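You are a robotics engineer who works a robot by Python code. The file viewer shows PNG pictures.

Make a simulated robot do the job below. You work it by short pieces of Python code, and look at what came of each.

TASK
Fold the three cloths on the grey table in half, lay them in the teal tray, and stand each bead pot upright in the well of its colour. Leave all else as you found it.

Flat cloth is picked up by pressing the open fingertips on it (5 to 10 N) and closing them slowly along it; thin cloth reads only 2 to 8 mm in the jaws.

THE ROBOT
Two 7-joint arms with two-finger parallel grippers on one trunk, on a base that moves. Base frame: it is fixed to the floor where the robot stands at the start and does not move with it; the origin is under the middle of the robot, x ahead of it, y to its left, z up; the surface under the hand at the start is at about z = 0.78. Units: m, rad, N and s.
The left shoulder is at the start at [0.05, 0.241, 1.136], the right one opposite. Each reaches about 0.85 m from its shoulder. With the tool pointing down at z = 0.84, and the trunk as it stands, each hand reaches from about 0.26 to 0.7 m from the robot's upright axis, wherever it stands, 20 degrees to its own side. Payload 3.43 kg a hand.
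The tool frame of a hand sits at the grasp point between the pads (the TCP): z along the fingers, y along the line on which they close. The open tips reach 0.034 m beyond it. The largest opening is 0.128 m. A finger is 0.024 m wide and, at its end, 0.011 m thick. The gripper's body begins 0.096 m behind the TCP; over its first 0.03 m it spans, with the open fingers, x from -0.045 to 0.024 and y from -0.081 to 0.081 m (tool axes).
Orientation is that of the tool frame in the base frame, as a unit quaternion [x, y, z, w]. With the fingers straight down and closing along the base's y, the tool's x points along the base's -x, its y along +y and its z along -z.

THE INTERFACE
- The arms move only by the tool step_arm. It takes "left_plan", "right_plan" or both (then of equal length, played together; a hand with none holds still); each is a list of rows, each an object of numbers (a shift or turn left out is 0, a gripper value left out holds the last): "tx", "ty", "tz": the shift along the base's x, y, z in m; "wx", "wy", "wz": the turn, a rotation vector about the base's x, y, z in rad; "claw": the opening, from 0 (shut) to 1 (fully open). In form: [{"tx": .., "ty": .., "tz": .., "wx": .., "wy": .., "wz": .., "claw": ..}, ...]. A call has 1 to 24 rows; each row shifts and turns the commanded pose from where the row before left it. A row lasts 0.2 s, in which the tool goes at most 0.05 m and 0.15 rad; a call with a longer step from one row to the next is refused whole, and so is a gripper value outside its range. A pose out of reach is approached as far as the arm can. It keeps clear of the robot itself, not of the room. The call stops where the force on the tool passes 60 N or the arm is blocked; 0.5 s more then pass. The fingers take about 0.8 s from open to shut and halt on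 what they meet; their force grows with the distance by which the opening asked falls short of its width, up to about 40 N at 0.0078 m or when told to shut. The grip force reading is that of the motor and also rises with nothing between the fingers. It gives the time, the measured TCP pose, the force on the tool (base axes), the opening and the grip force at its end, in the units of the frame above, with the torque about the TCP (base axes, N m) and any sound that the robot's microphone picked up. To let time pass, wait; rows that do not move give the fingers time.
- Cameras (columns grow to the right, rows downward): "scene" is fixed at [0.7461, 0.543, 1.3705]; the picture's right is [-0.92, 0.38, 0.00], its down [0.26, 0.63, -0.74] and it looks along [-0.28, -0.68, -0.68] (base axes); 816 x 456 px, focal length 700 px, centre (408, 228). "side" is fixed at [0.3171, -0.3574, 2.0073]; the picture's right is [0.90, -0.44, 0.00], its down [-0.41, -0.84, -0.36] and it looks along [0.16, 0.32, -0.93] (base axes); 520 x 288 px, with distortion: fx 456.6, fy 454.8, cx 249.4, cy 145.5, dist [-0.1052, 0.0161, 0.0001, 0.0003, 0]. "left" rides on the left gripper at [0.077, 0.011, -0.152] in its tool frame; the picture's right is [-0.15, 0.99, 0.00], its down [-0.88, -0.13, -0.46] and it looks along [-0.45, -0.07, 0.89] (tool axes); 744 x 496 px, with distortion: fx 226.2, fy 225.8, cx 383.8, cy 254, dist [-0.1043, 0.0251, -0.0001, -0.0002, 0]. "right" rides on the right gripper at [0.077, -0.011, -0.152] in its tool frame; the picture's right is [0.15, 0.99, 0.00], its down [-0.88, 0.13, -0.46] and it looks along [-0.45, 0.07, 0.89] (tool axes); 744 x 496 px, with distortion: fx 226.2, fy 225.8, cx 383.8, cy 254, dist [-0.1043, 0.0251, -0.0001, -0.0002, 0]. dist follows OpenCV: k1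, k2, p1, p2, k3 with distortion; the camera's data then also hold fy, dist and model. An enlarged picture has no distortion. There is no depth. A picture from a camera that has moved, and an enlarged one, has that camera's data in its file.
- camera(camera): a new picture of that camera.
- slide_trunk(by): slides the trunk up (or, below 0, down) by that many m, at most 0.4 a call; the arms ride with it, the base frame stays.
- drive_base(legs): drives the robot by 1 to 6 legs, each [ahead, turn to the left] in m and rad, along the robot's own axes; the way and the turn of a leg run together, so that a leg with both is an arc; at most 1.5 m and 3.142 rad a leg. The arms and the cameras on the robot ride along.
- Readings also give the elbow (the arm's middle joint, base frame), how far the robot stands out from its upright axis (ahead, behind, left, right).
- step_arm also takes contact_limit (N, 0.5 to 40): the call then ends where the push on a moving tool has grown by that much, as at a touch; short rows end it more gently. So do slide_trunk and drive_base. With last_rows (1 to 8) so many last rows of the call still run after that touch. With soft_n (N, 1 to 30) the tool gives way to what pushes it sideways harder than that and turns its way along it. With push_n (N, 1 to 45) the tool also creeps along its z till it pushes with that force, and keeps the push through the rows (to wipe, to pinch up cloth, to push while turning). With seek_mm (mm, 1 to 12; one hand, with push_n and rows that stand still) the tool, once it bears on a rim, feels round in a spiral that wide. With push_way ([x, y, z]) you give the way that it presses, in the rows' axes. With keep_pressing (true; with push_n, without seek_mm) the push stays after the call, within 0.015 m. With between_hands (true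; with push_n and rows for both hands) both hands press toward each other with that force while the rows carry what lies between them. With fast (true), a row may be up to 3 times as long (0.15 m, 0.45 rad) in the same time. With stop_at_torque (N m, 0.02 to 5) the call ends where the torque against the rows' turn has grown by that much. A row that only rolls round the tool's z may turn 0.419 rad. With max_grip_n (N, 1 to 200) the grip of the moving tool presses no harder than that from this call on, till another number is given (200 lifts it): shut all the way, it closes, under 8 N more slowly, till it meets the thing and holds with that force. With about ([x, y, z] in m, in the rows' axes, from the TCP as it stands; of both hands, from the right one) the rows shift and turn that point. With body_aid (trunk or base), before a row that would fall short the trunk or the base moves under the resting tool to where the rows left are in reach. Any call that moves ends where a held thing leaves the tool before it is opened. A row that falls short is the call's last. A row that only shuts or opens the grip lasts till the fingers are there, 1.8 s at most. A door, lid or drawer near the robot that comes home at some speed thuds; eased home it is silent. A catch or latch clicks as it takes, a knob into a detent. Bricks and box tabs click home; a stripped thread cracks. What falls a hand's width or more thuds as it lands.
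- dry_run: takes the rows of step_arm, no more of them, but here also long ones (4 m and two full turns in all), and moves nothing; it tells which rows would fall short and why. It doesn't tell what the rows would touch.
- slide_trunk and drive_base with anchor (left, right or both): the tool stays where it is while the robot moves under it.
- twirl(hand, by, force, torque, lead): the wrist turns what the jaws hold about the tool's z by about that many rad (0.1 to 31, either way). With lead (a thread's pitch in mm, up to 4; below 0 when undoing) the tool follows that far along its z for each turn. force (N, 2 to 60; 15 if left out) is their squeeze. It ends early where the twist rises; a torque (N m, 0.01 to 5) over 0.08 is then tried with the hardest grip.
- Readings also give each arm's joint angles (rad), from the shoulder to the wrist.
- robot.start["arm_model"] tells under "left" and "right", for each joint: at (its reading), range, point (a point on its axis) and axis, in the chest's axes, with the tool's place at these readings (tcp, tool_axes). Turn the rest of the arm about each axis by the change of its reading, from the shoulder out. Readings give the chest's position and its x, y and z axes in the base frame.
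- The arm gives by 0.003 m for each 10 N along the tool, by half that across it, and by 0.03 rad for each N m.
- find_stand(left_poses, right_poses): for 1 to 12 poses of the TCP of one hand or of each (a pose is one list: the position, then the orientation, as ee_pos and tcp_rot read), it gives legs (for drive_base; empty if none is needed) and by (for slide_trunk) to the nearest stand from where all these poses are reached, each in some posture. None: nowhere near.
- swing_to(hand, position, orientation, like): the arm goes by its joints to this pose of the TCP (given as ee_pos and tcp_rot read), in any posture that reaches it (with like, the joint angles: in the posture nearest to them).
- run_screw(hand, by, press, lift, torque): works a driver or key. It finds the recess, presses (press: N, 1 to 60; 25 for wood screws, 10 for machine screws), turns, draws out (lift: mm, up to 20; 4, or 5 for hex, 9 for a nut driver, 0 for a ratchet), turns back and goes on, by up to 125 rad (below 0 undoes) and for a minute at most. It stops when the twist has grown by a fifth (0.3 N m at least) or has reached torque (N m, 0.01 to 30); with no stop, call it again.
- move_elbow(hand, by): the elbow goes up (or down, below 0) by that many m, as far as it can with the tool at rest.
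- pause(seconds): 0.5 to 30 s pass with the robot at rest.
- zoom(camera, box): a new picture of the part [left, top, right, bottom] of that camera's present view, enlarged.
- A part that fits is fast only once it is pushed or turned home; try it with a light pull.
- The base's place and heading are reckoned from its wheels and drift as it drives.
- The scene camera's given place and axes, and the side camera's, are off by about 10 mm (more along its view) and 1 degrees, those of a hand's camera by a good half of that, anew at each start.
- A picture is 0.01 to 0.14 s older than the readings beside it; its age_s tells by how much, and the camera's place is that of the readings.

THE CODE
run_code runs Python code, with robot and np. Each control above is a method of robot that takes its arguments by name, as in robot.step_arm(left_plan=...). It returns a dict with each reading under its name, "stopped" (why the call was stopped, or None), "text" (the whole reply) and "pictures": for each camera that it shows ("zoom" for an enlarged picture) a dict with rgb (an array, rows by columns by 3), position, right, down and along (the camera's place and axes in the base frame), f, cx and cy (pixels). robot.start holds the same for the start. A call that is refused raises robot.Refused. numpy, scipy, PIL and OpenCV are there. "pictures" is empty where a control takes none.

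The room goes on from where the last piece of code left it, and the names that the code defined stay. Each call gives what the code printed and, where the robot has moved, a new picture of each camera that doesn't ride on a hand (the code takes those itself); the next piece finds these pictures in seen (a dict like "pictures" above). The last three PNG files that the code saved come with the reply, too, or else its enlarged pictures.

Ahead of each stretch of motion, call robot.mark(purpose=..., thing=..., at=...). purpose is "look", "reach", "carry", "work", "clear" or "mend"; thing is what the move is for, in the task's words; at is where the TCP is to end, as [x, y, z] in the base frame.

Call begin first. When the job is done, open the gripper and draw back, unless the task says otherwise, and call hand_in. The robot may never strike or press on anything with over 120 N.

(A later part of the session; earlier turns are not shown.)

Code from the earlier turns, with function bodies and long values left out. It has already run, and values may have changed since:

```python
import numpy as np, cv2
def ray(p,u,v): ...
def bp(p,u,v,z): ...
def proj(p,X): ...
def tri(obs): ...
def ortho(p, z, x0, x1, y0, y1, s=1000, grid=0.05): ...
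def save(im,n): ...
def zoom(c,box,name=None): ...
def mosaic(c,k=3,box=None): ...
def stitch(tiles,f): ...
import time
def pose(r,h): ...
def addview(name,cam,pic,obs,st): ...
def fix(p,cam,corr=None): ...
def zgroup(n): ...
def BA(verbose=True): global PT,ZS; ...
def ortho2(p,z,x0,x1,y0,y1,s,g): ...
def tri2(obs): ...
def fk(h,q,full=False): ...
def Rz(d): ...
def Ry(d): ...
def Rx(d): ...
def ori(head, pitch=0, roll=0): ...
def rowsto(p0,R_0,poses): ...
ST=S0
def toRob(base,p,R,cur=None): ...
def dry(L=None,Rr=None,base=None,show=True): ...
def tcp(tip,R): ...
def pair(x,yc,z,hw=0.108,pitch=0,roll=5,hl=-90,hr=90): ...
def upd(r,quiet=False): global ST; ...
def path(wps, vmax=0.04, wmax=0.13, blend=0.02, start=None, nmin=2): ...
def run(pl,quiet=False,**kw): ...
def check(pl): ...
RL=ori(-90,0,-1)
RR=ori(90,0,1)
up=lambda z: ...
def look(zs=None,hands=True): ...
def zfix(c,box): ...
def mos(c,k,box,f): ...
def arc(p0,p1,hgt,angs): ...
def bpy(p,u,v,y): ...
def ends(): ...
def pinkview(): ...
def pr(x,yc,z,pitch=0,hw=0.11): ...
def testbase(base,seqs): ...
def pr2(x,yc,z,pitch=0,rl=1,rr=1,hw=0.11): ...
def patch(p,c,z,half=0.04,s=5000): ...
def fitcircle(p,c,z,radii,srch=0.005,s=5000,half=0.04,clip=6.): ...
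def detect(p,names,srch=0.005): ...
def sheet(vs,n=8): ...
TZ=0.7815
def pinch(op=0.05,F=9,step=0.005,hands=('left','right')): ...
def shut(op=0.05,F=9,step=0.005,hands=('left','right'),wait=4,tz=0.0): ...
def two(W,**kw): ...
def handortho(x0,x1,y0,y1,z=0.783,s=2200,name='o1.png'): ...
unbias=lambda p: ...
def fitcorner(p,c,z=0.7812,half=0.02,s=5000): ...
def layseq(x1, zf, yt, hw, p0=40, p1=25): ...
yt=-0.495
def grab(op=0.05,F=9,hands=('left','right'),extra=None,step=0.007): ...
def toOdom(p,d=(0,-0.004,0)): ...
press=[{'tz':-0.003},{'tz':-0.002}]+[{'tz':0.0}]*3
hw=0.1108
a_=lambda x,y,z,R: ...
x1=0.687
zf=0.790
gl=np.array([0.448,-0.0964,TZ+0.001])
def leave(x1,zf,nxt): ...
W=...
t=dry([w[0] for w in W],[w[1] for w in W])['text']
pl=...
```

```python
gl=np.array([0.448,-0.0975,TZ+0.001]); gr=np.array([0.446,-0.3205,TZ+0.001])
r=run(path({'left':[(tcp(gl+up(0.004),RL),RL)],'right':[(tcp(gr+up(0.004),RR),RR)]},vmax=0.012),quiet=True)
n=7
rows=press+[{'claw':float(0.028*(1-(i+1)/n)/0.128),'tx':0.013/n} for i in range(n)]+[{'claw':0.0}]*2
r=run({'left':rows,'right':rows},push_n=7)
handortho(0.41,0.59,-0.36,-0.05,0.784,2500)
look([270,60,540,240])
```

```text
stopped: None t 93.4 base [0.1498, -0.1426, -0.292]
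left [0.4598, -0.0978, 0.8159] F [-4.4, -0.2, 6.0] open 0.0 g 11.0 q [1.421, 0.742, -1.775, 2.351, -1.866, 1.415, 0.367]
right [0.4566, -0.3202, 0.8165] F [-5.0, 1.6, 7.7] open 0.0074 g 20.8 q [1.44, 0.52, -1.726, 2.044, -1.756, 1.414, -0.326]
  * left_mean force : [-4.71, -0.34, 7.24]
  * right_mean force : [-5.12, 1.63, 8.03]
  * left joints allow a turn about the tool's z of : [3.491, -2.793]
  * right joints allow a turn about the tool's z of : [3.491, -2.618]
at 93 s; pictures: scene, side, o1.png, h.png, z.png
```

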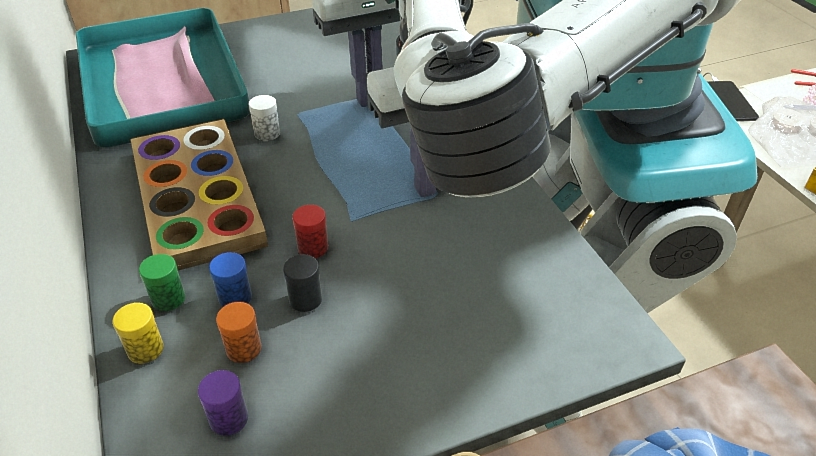

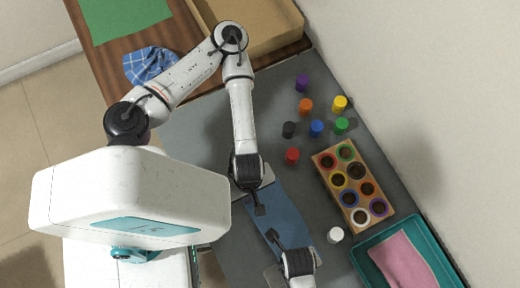

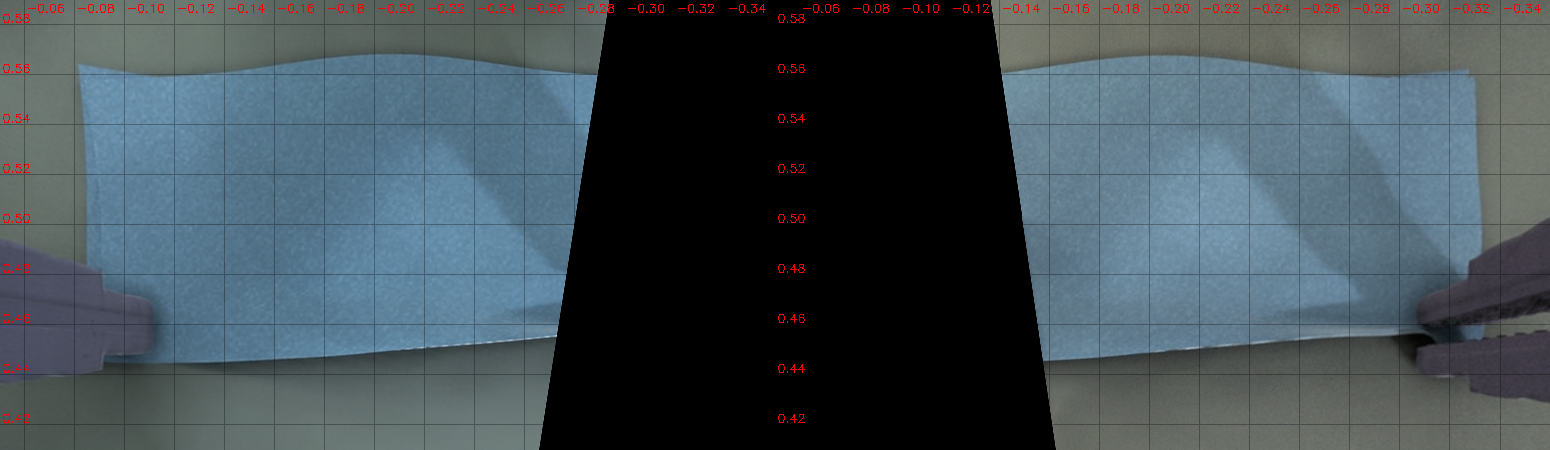

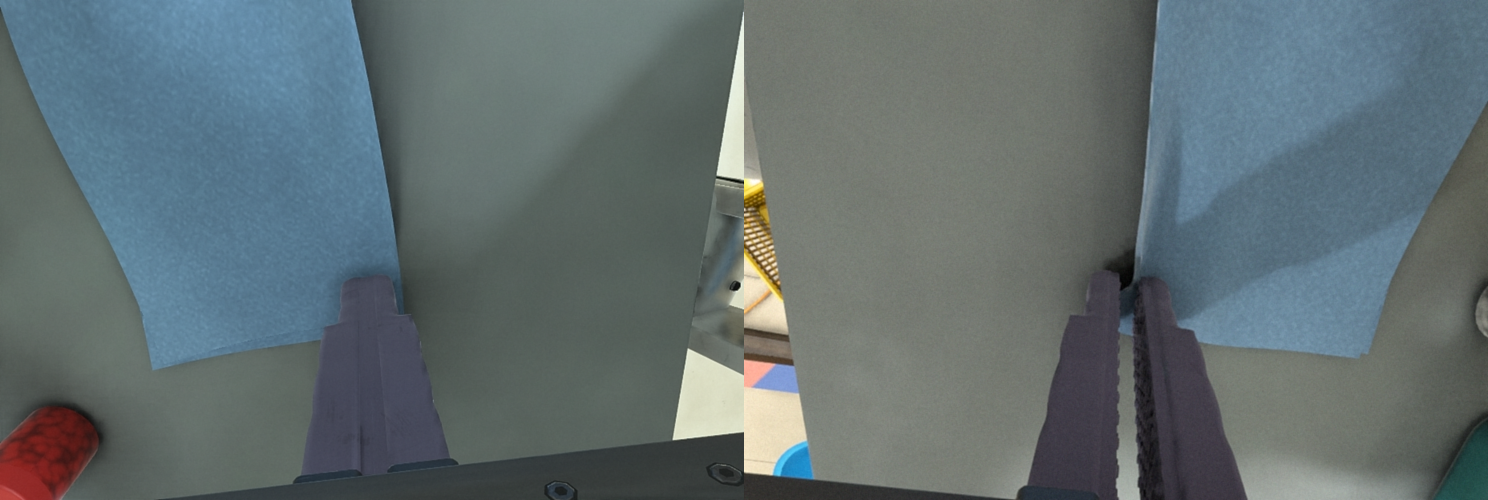

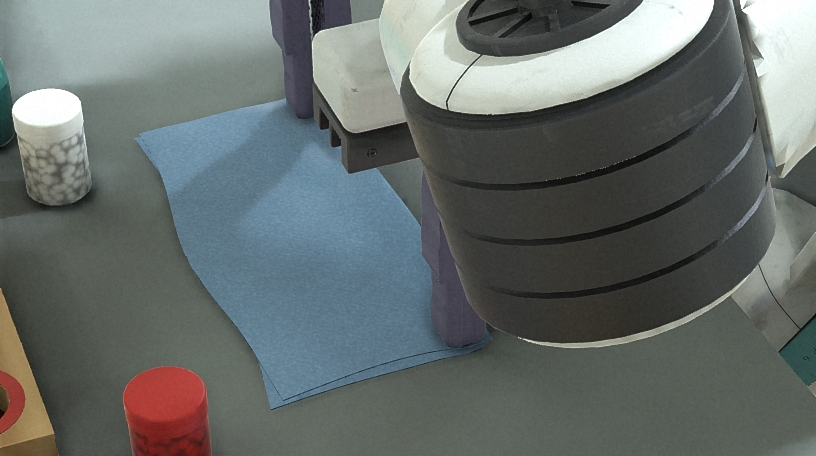

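```python
gl=np.array([0.455,-0.0975,TZ+0.001])
robot.mark(purpose='mend',thing='blue cloth',at=tcp(gl,RL).round(3).tolist())
p,_=pose(ST,'left')
r=run(path({'left':[(p+up(0.014),RL,0.0),(tcp(gl+up(0.018),RL),RL,0.042)]},blend=0,vmax=0.012))
a=zoom('scene',[395,170,455,210]); b=zoom('left',[320,195,460,285])
save(np.hstack([a['rgb'],b['rgb'][:456]]),'z.png')
handortho(0.41,0.59,-0.36,-0.05,0.784,2500)
```

```text
stopped: None t 94.8 base [0.1498, -0.1426, -0.292]
left [0.4565, -0.0959, 0.8324] F [1.3, -1.2, 0.3] open 0.0421 g 0.1 q [1.449, 0.75, -1.744, 2.388, -1.826, 1.443, 0.394]
right [0.4576, -0.3206, 0.8167] F [-4.3, 0.6, 6.0] open 0.0074 g 21.2 q [1.442, 0.52, -1.726, 2.044, -1.756, 1.414, -0.326]
  * left joints allow a turn about the tool's z of : [3.491, -2.618]
at 95 s; pictures: scene, side, z.png, o1.png
```

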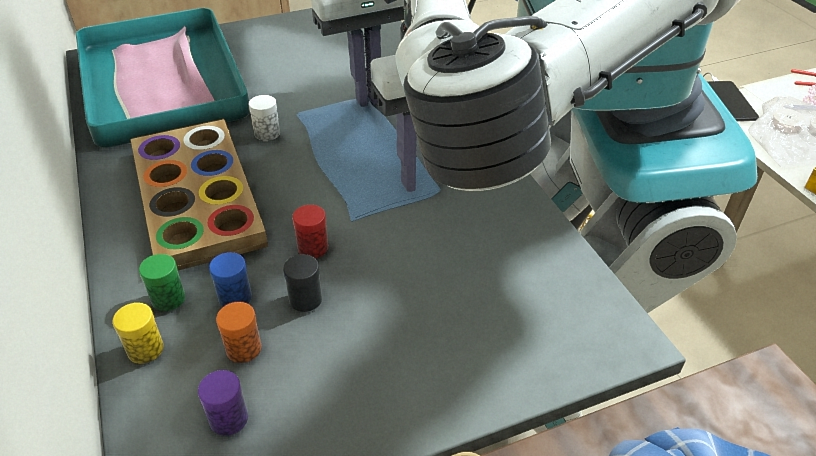

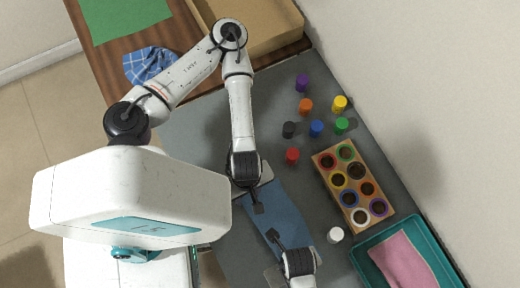

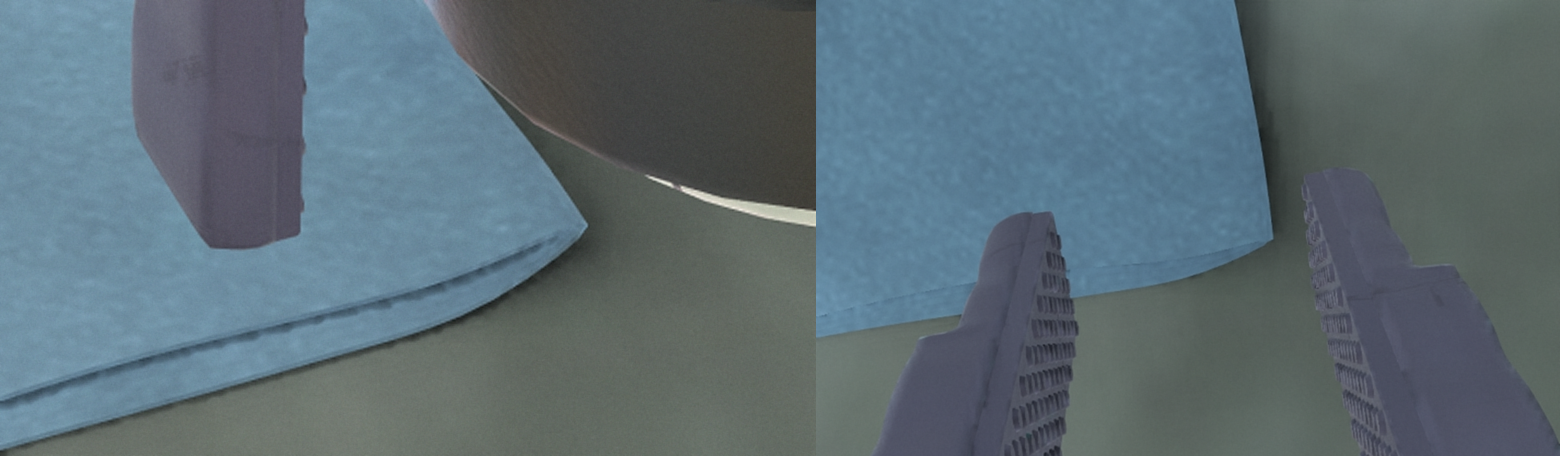

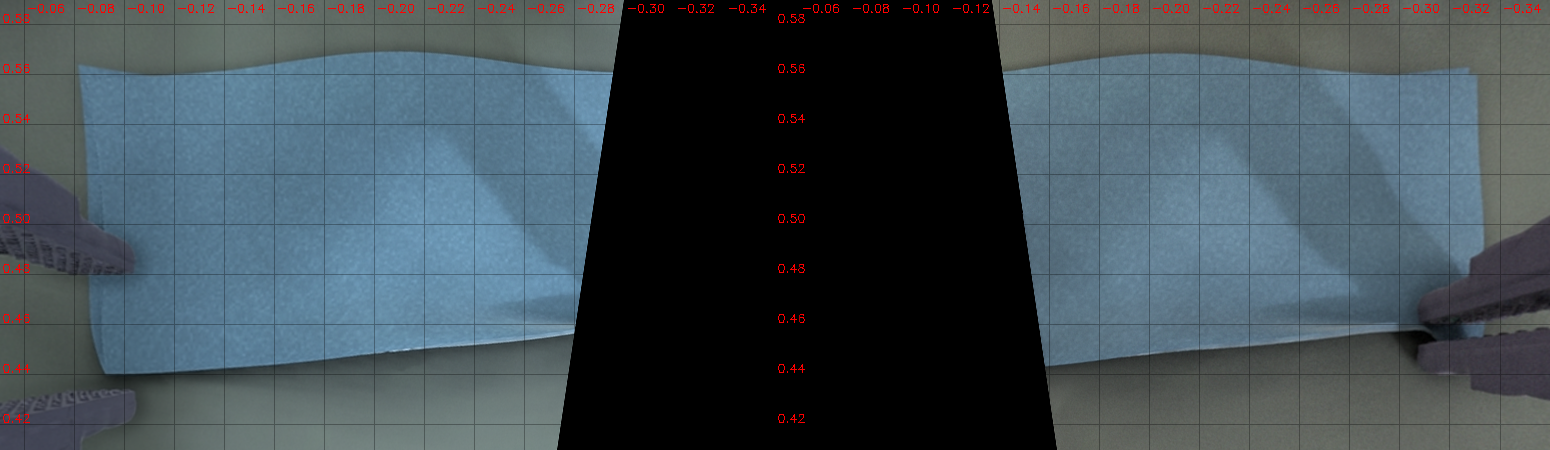

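```python
RL3=ori(-90,3,-1)
gl=np.array([0.4535,-0.0995,TZ+0.001])
pl=path({'left':[(tcp(gl+up(0.004),RL3),RL3)]},vmax=0.012)
if check(pl):
    r=run(pl,quiet=True)
    r=run({'left':[dict(q) for q in press]},push_n=7)
    a=zoom('scene',[395,170,455,210]); b=zoom('left',[320,195,460,285])
    save(np.hstack([a['rgb'],b['rgb'][:456]]),'z0.png')
    n=10
    rows=[{'claw':float(0.042*(1-(i+1)/n)/0.128),'tx':0.013/n} for i in range(n)]+[{'claw':0.0}]*2
    r=run({'left':rows},push_n=7)
    a=zoom('scene',[395,170,455,210]); b=zoom('left',[320,195,460,285])
    save(np.hstack([a['rgb'],b['rgb'][:456]]),'z.png')
    handortho(0.41,0.59,-0.36,-0.05,0.784,2500)
```

```text
3 rows: every row is in reach
stopped: None t 96.9 base [0.1498, -0.1426, -0.292]
left [0.452, -0.0994, 0.8155] F [0.7, 0.1, 7.5] open 0.0419 g 0.0 q [1.41, 0.702, -1.789, 2.398, -1.941, 1.459, 0.463]
right [0.4576, -0.3206, 0.8167] F [-4.1, 0.5, 6.2] open 0.0074 g 21.1 q [1.442, 0.52, -1.726, 2.044, -1.758, 1.414, -0.326]
  * left_mean force : [0.38, 0.15, 8.54]
  * right_mean force : [-4.02, 0.54, 6.27]
  * left joints allow a turn about the tool's z of : [3.665, -2.793]
stopped: None t 99.5 base [0.1498, -0.1426, -0.292]
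left [0.4615, -0.1, 0.8155] F [-5.3, -1.4, 6.4] open 0.0041 g 8.5 q [1.415, 0.719, -1.784, 2.375, -1.932, 1.443, 0.414]
right [0.4576, -0.3206, 0.8167] F [-3.6, 0.9, 5.8] open 0.0074 g 21.5 q [1.44, 0.52, -1.726, 2.044, -1.758, 1.414, -0.326]
  * left_mean force : [-5.39, -1.39, 6.53]
  * right_mean force : [-3.57, 0.88, 5.72]
  * left joints allow a turn about the tool's z of : [3.491, -2.793]
at 100 s; pictures: scene, side, z0.png, z.png, o1.png
```

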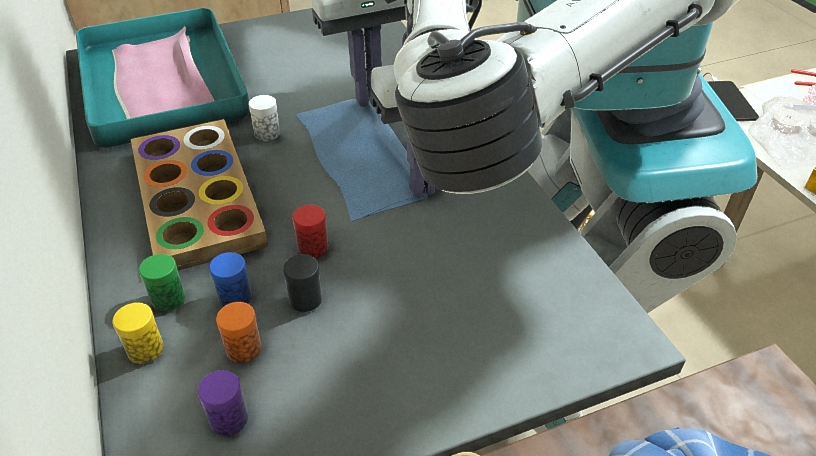

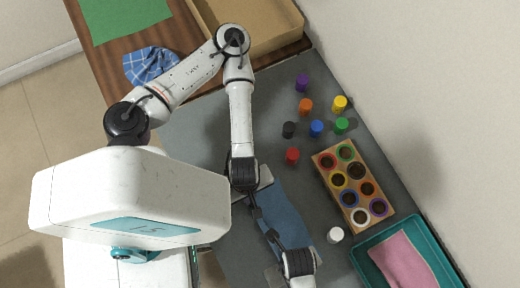

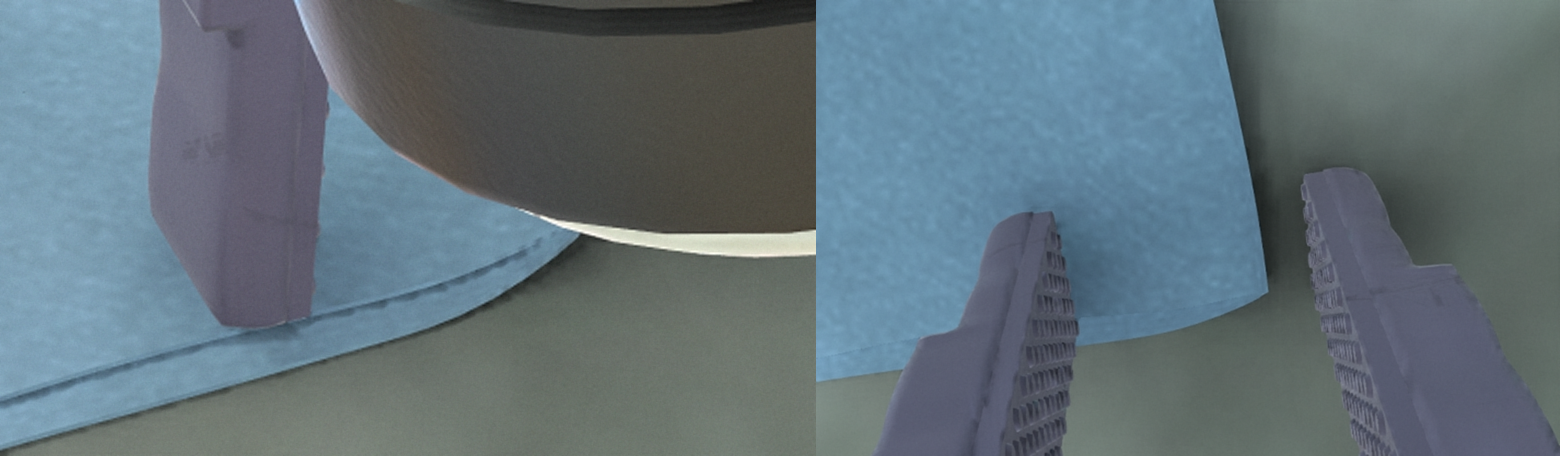

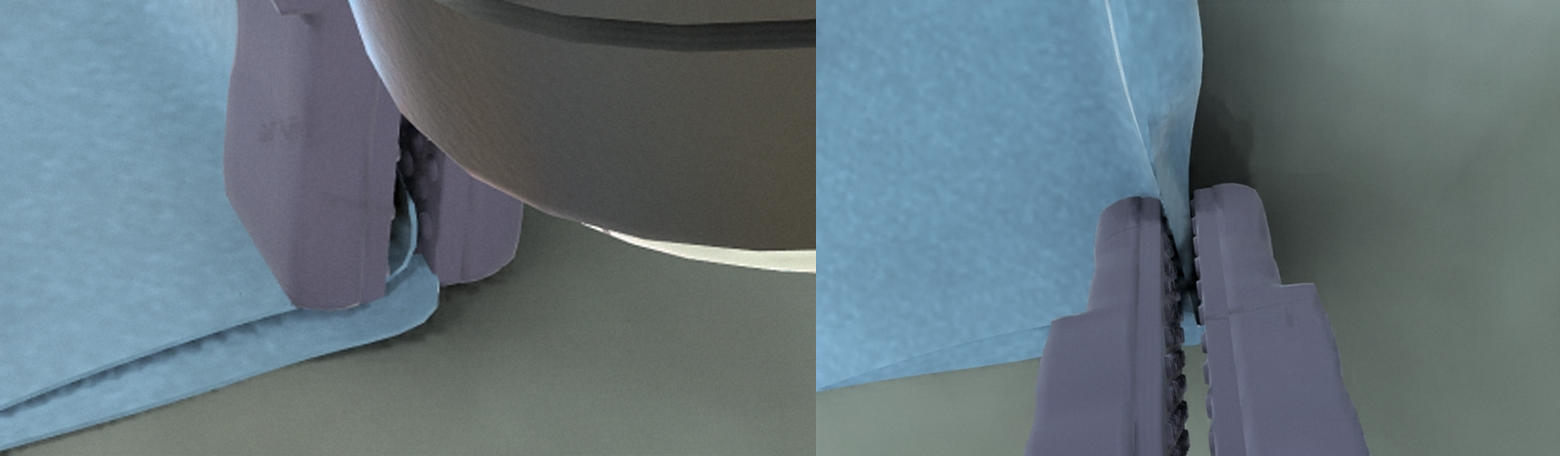

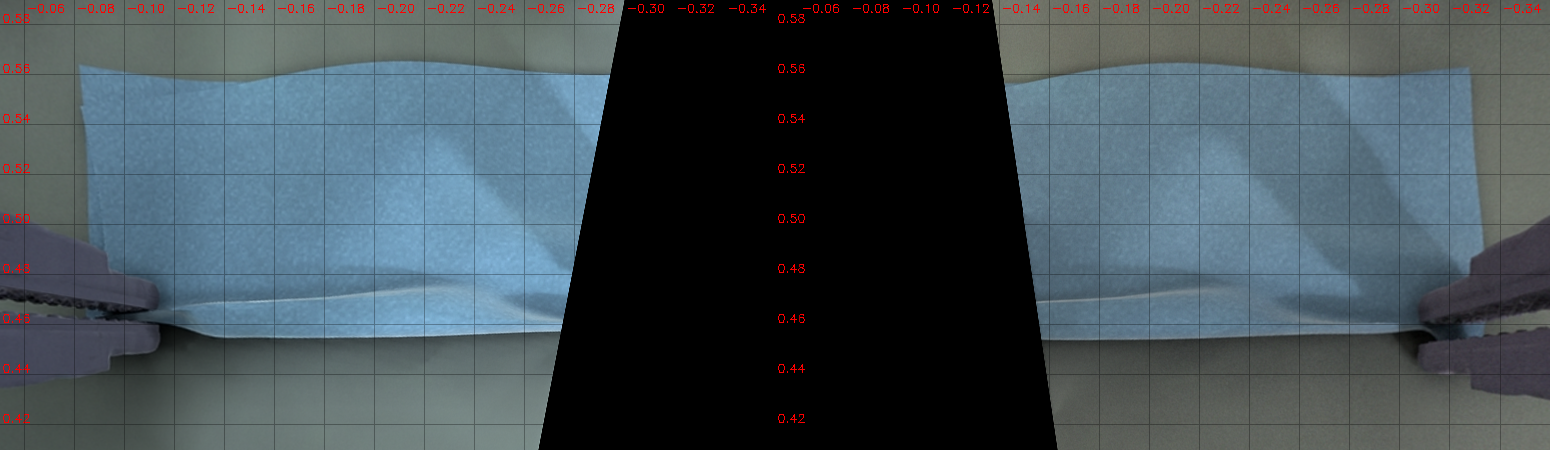

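```python
hw=0.1103; yc=-0.2103
robot.mark(purpose='carry',thing='blue cloth',at=[x1-0.014,yt+hw,0.83])
pl=two([pr(0.465,yc,TZ+0.06,1,hw),pr(0.48,yc-0.005,TZ+0.125,2,hw),pr(0.515,yc-0.04,TZ+0.165,6,hw)],vmax=0.028,blend=0.01)
if check(pl): r=run(pl)
look([270,0,540,180])
```

```text
8 rows: every row is in reach
stopped: None t 101.7 base [0.1498, -0.1426, -0.292]
left [0.5156, -0.1389, 0.9782] F [1.5, -1.7, -1.1] open 0.0022 g 39.7 q [1.751, 0.632, -1.48, 2.192, -1.445, 1.655, 0.297]
right [0.513, -0.362, 0.9781] F [0.6, 2.1, -1.9] open 0.0016 g 40.1 q [1.705, 0.606, -1.475, 1.969, -1.492, 1.62, -0.497]
  * left joints allow a turn about the tool's z of : [3.316, -3.316]
  * right joints allow a turn about the tool's z of : [3.491, -2.443]
at 103 s; pictures: scene, side, h.png, z.png
```

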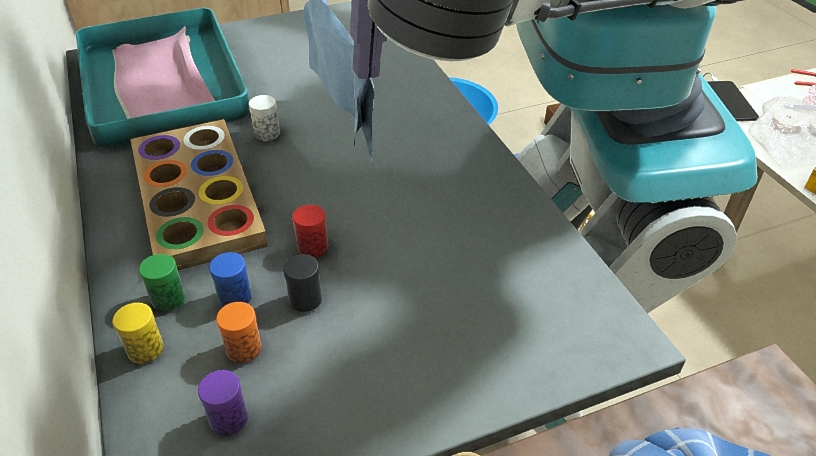

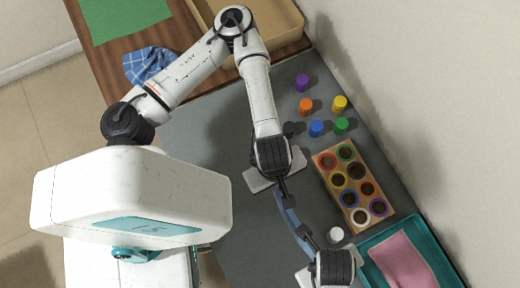

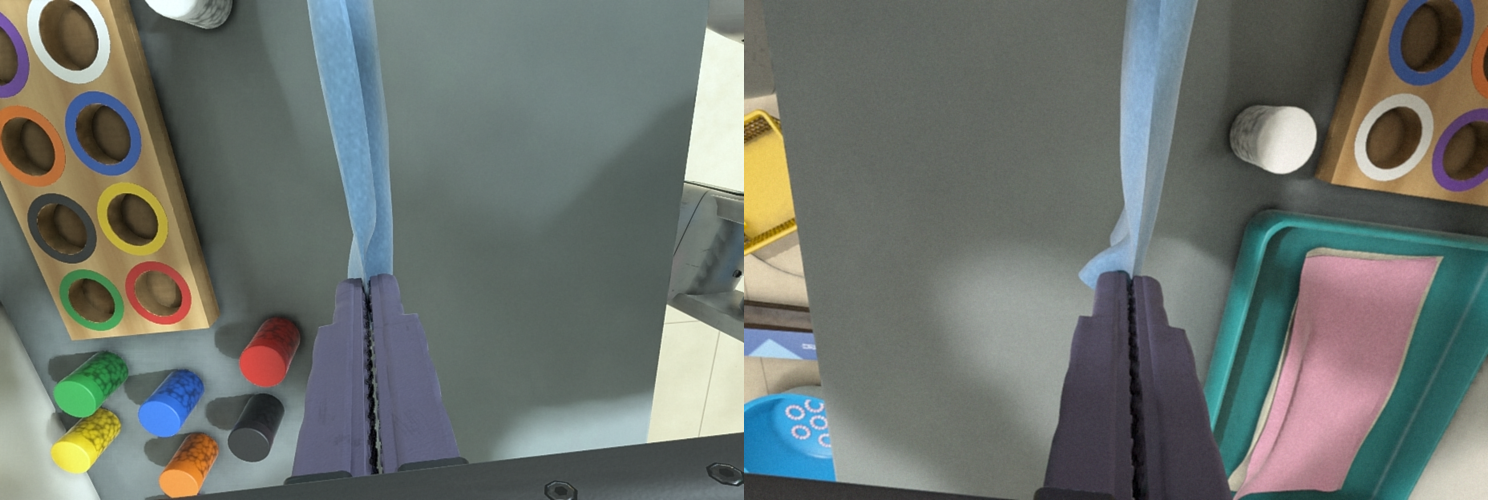

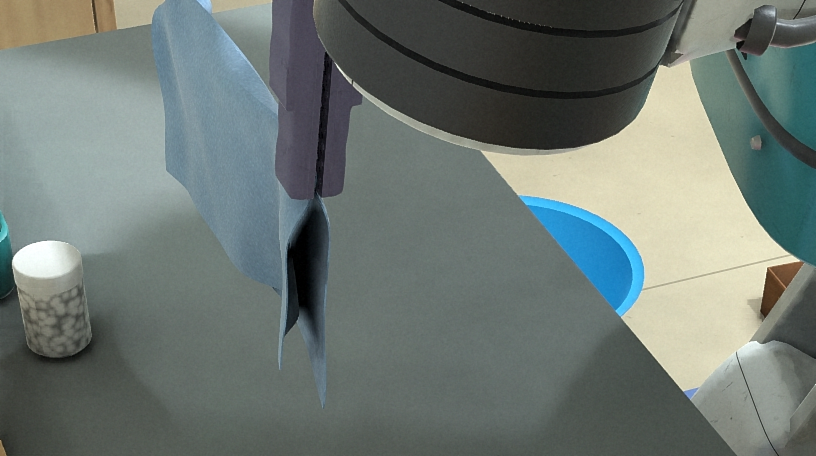

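```python
x1=0.684; zf=0.794
pl=two([pr(0.61,-0.43,0.962,17,hw),pr(0.72,yt,0.958,29,hw),pr(x1+0.11,yt,0.928,36,hw)],vmax=0.038,blend=0.025)
if check(pl):
    r=run(pl,quiet=True); print(r['stopped'],r['left_opening'],r['right_opening'])
    zoom('scene',[40,0,300,160],'z0.png')
    if not r['stopped'] and min(r['left_opening'],r['right_opening'])>0.001:
        time.sleep(0.8)
        pl=two(layseq(x1,zf,yt,hw,36,26),vmax=0.02,blend=0.005)
        if check(pl): r=run(pl)
        zoom('scene',[40,0,300,160],'z.png')
        handortho(0.62,0.86,-0.66,-0.33,0.793,2000)
```

```text
12 rows: every row is in reach
None 0.0022 0.0016
10 rows: every row is in reach
stopped: None t 109.1 base [0.1498, -0.1426, -0.292]
left [0.6691, -0.3838, 0.8378] F [0.2, 0.2, -1.8] open 0.0022 g 40.0 q [1.511, -0.188, -1.819, 1.03, -1.963, 1.319, 0.056]
right [0.6692, -0.6056, 0.8371] F [0.3, 2.1, 0.2] open 0.0016 g 40.2 q [1.342, 0.819, -1.499, 1.335, -1.792, 1.004, -1.323]
  * left joints allow a turn about the tool's z of : [2.967, -3.142]
  * right joints allow a turn about the tool's z of : [4.363, -1.571]
at 109 s; pictures: scene, side, z0.png, z.png, o1.png
```

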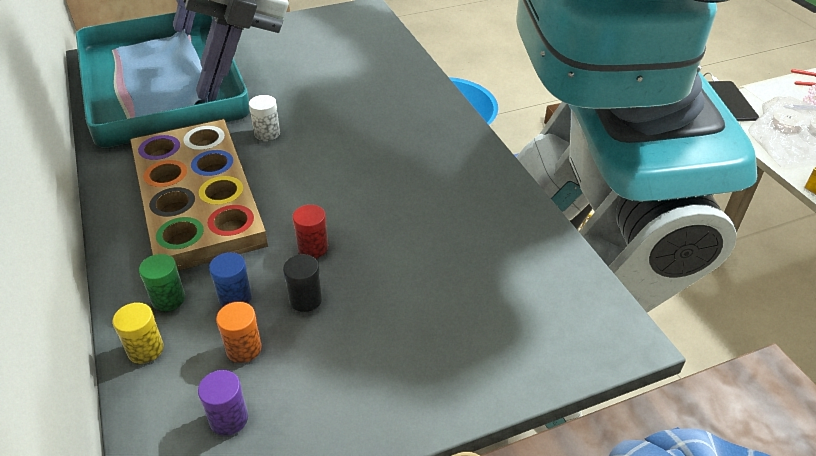

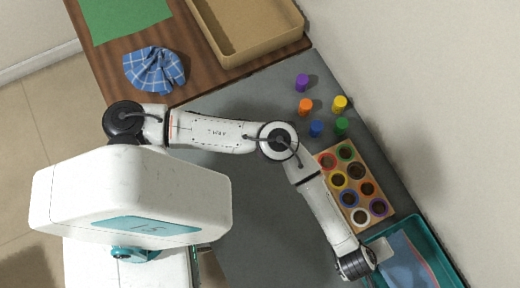

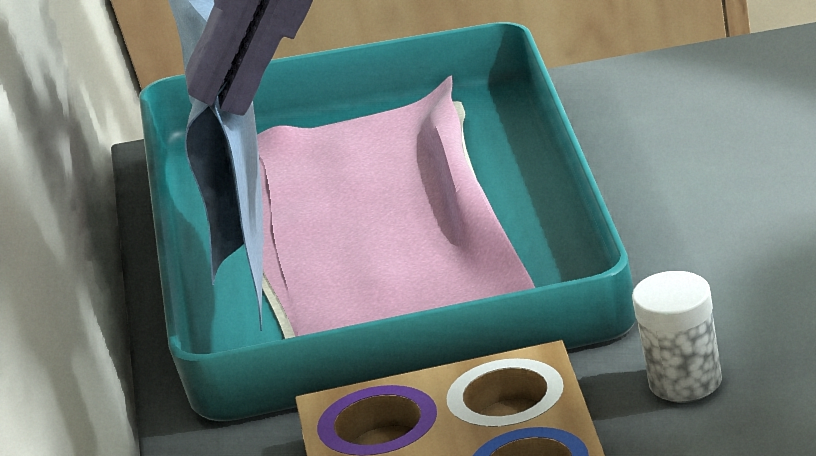

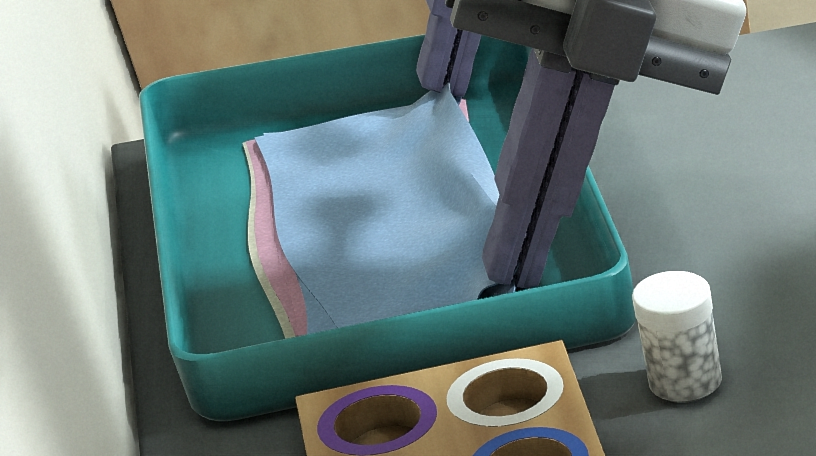

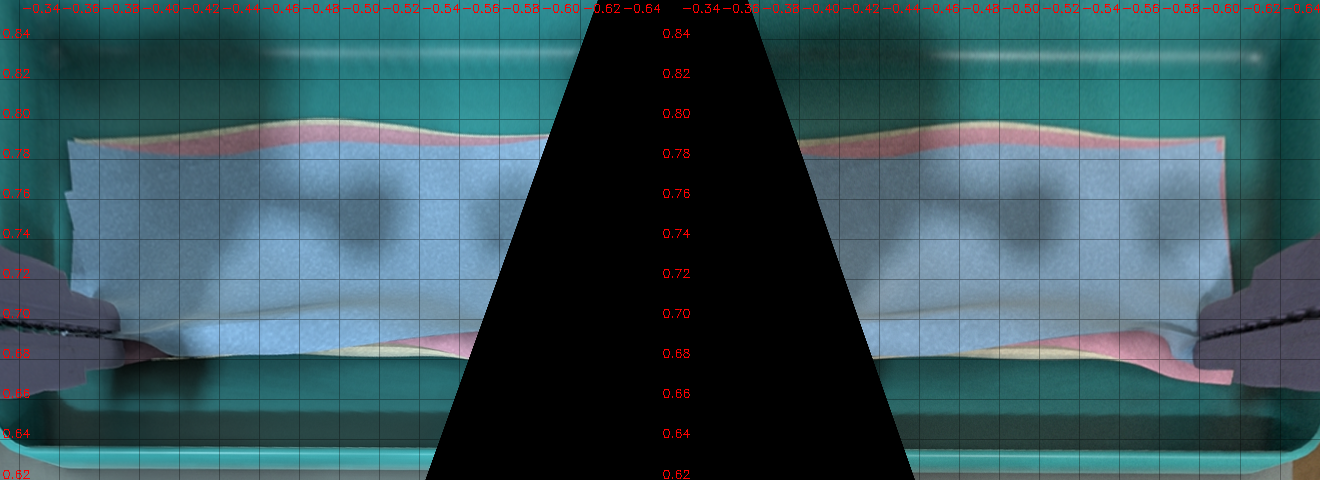

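```python
robot.mark(purpose='clear',thing='blue cloth',at=[x1-0.025,yt+hw,0.87])
r=run({h:[{'claw':0.018/0.128}] for h in ('left','right')},quiet=True)
r=run(two([pr(x1-0.012,yt,zf+0.017,23,hw)+(0.018,),pr(x1-0.010,yt,zf+0.05,20,hw)+(0.018,)],vmax=0.02,blend=0.003))
zoom('scene',[40,0,300,160],'z.png')
handortho(0.62,0.86,-0.66,-0.33,0.793,2400)
zoom('left',[230,150,450,300],'h.png');
```

```text
stopped: None t 111.4 base [0.1498, -0.1426, -0.292]
left [0.6629, -0.3845, 0.8757] F [0.0, -0.2, -0.1] open 0.0182 g 0.0 q [1.564, -0.176, -1.724, 0.998, -1.84, 1.393, -0.051]
right [0.6621, -0.6058, 0.8762] F [0.1, 1.5, -0.8] open 0.0176 g 0.0 q [1.431, 0.791, -1.48, 1.295, -1.712, 1.189, -1.354]
  * left joints allow a turn about the tool's z of : [2.967, -3.142]
  * right joints allow a turn about the tool's z of : [4.363, -1.571]
at 111 s; pictures: scene, side, z.png, o1.png, h.png
```

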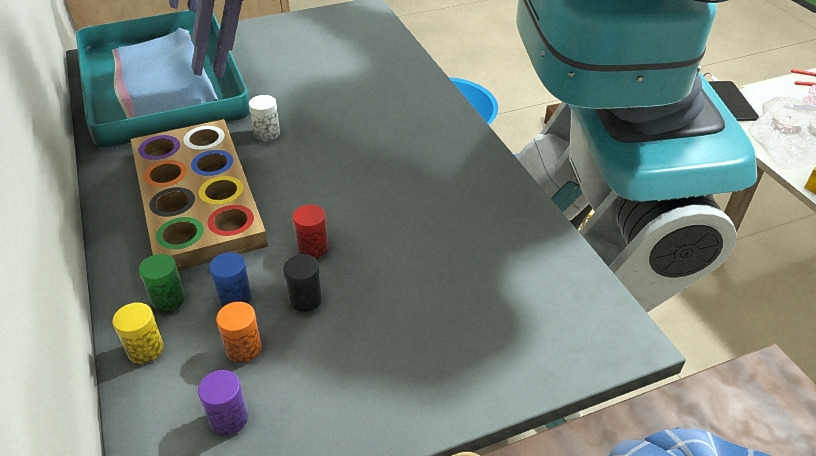

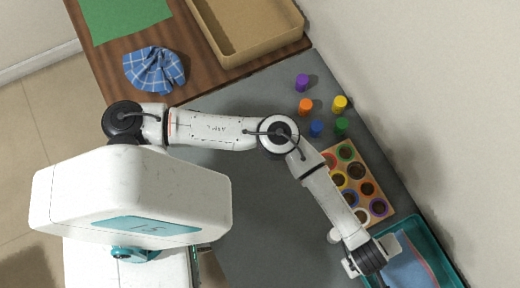

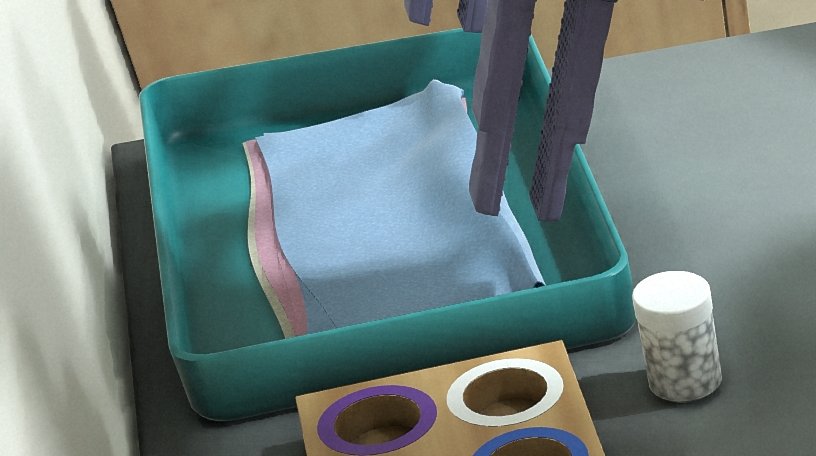

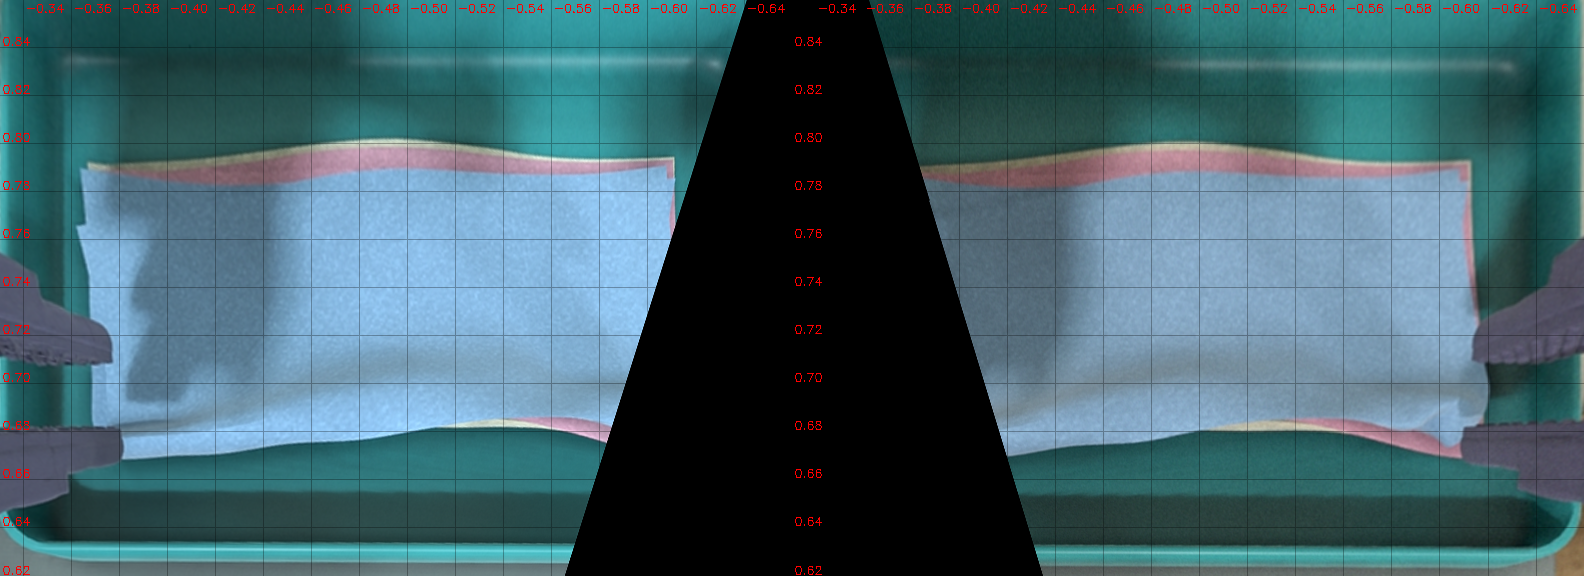

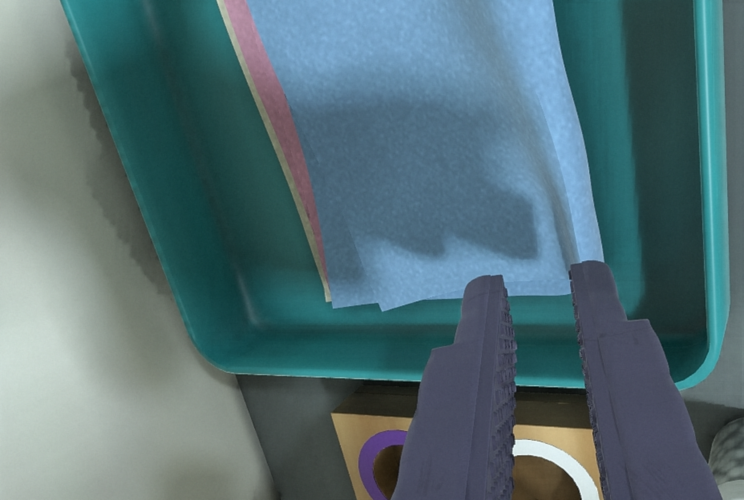

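```python
R20=ori(-90,18,-1)
robot.mark(purpose='work',thing='blue cloth',at=[0.745,-0.384,0.826])
pl=path({'left':[a_(0.722,-0.384,0.825,R20)+(0.004,),a_(0.735,-0.384,0.799,R20)]},vmax=0.02,blend=0.005)
if check(pl):
    r=run(pl,quiet=True); print(r['left_ee_pos'],r['left_ft_force'])
    r=run({'left':[{'tz':-0.003}]+[{'tz':0.0}]*3+[{'tx':0.004}]*3},push_n=3.5,push_way=[0,0,-1])
    zoom('left',[230,150,450,300],'h.png'); handortho(0.62,0.86,-0.66,-0.33,0.793,2400)
```

```text
6 rows: every row is in reach
[0.724, -0.383, 0.8313] [-1.0, 0.3, -0.2]
stopped: None t 114.4 base [0.1498, -0.1426, -0.292]
left [0.7245, -0.3836, 0.8261] F [0.7, 1.4, 1.7] open 0.0041 g 0.0 q [1.429, -0.318, -1.688, 0.499, -1.864, 1.276, -0.393]
right [0.662, -0.6057, 0.8761] F [-1.0, 0.5, 0.4] open 0.0176 g 0.1 q [1.435, 0.791, -1.478, 1.297, -1.71, 1.194, -1.353]
  * left hand out of reach, approached as far as the arm can : row 5 (row 5: the arm would meet the robot's body; short by 0.003 m and 0.0 rad)
  * left joints allow a turn about the tool's z of : [2.618, -2.269]
at 114 s; pictures: scene, side, h.png, o1.png
```

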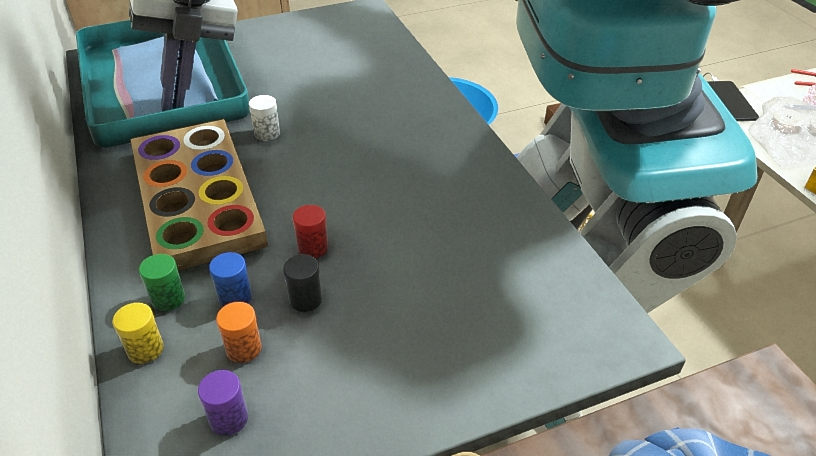

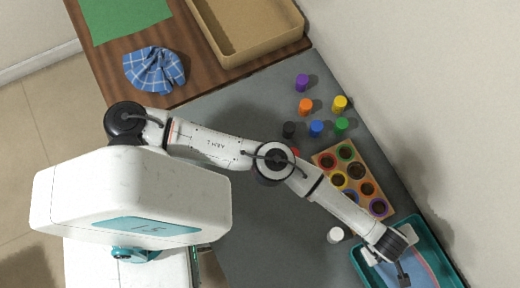

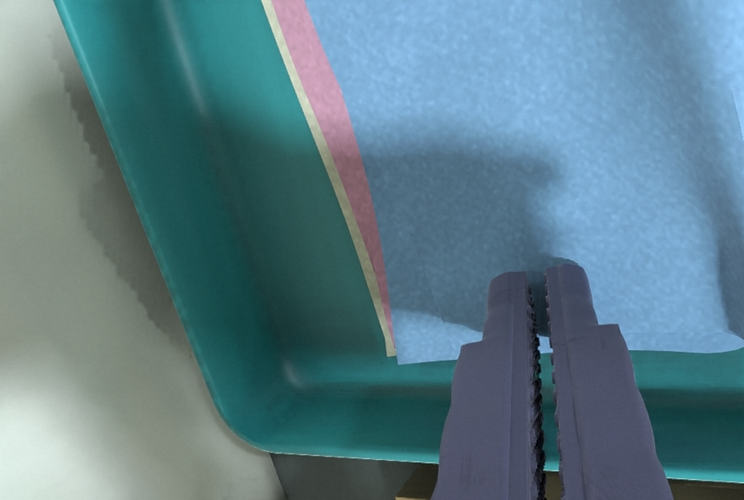

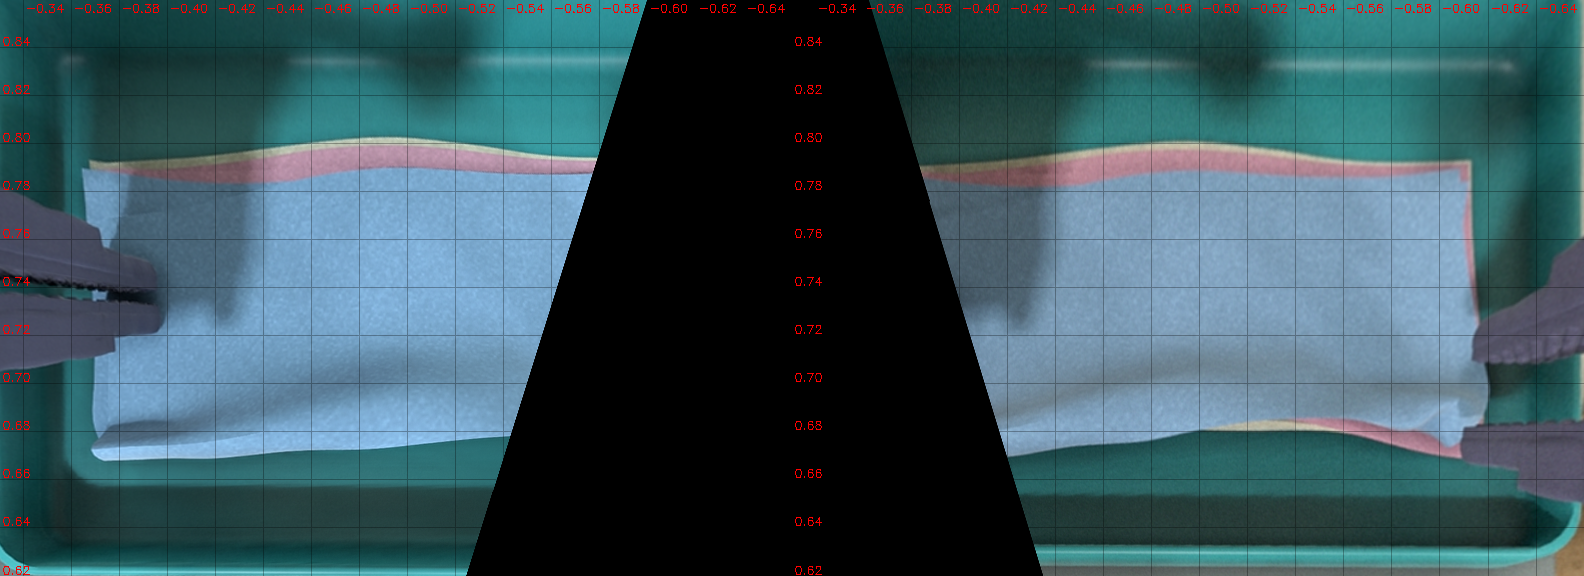

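```python
rows=[{'tz':-0.001,'wy':-0.03}]+[{'tx':0.004,'wy':-0.03}]*3
print(robot.dry_run(left_plan=[{'tz':-0.002,'wy':-0.03}]+[{'tx':0.005,'wy':-0.03}]*5)['text'])
r=run({'left':rows},push_n=3.5,push_way=[0,0,-1],about=[0.001,0,-0.0354])
zoom('left',[230,150,450,300],'h.png'); handortho(0.62,0.86,-0.66,-0.33,0.793,2400)
```

```text
every row is in reach
stopped: None t 115.7 base [0.1498, -0.1427, -0.292]
left [0.7331, -0.3835, 0.8259] F [-1.9, 0.0, 2.5] open 0.0041 g 0.1 q [1.438, -0.276, -1.754, 0.634, -1.953, 1.236, -0.248]
right [0.6618, -0.6057, 0.8762] F [-0.2, 0.7, -0.2] open 0.0176 g 0.0 q [1.435, 0.791, -1.478, 1.297, -1.71, 1.194, -1.353]
  * left joints allow a turn about the tool's z of : [2.793, -3.316]
at 116 s; pictures: scene, side, h.png, o1.png
```

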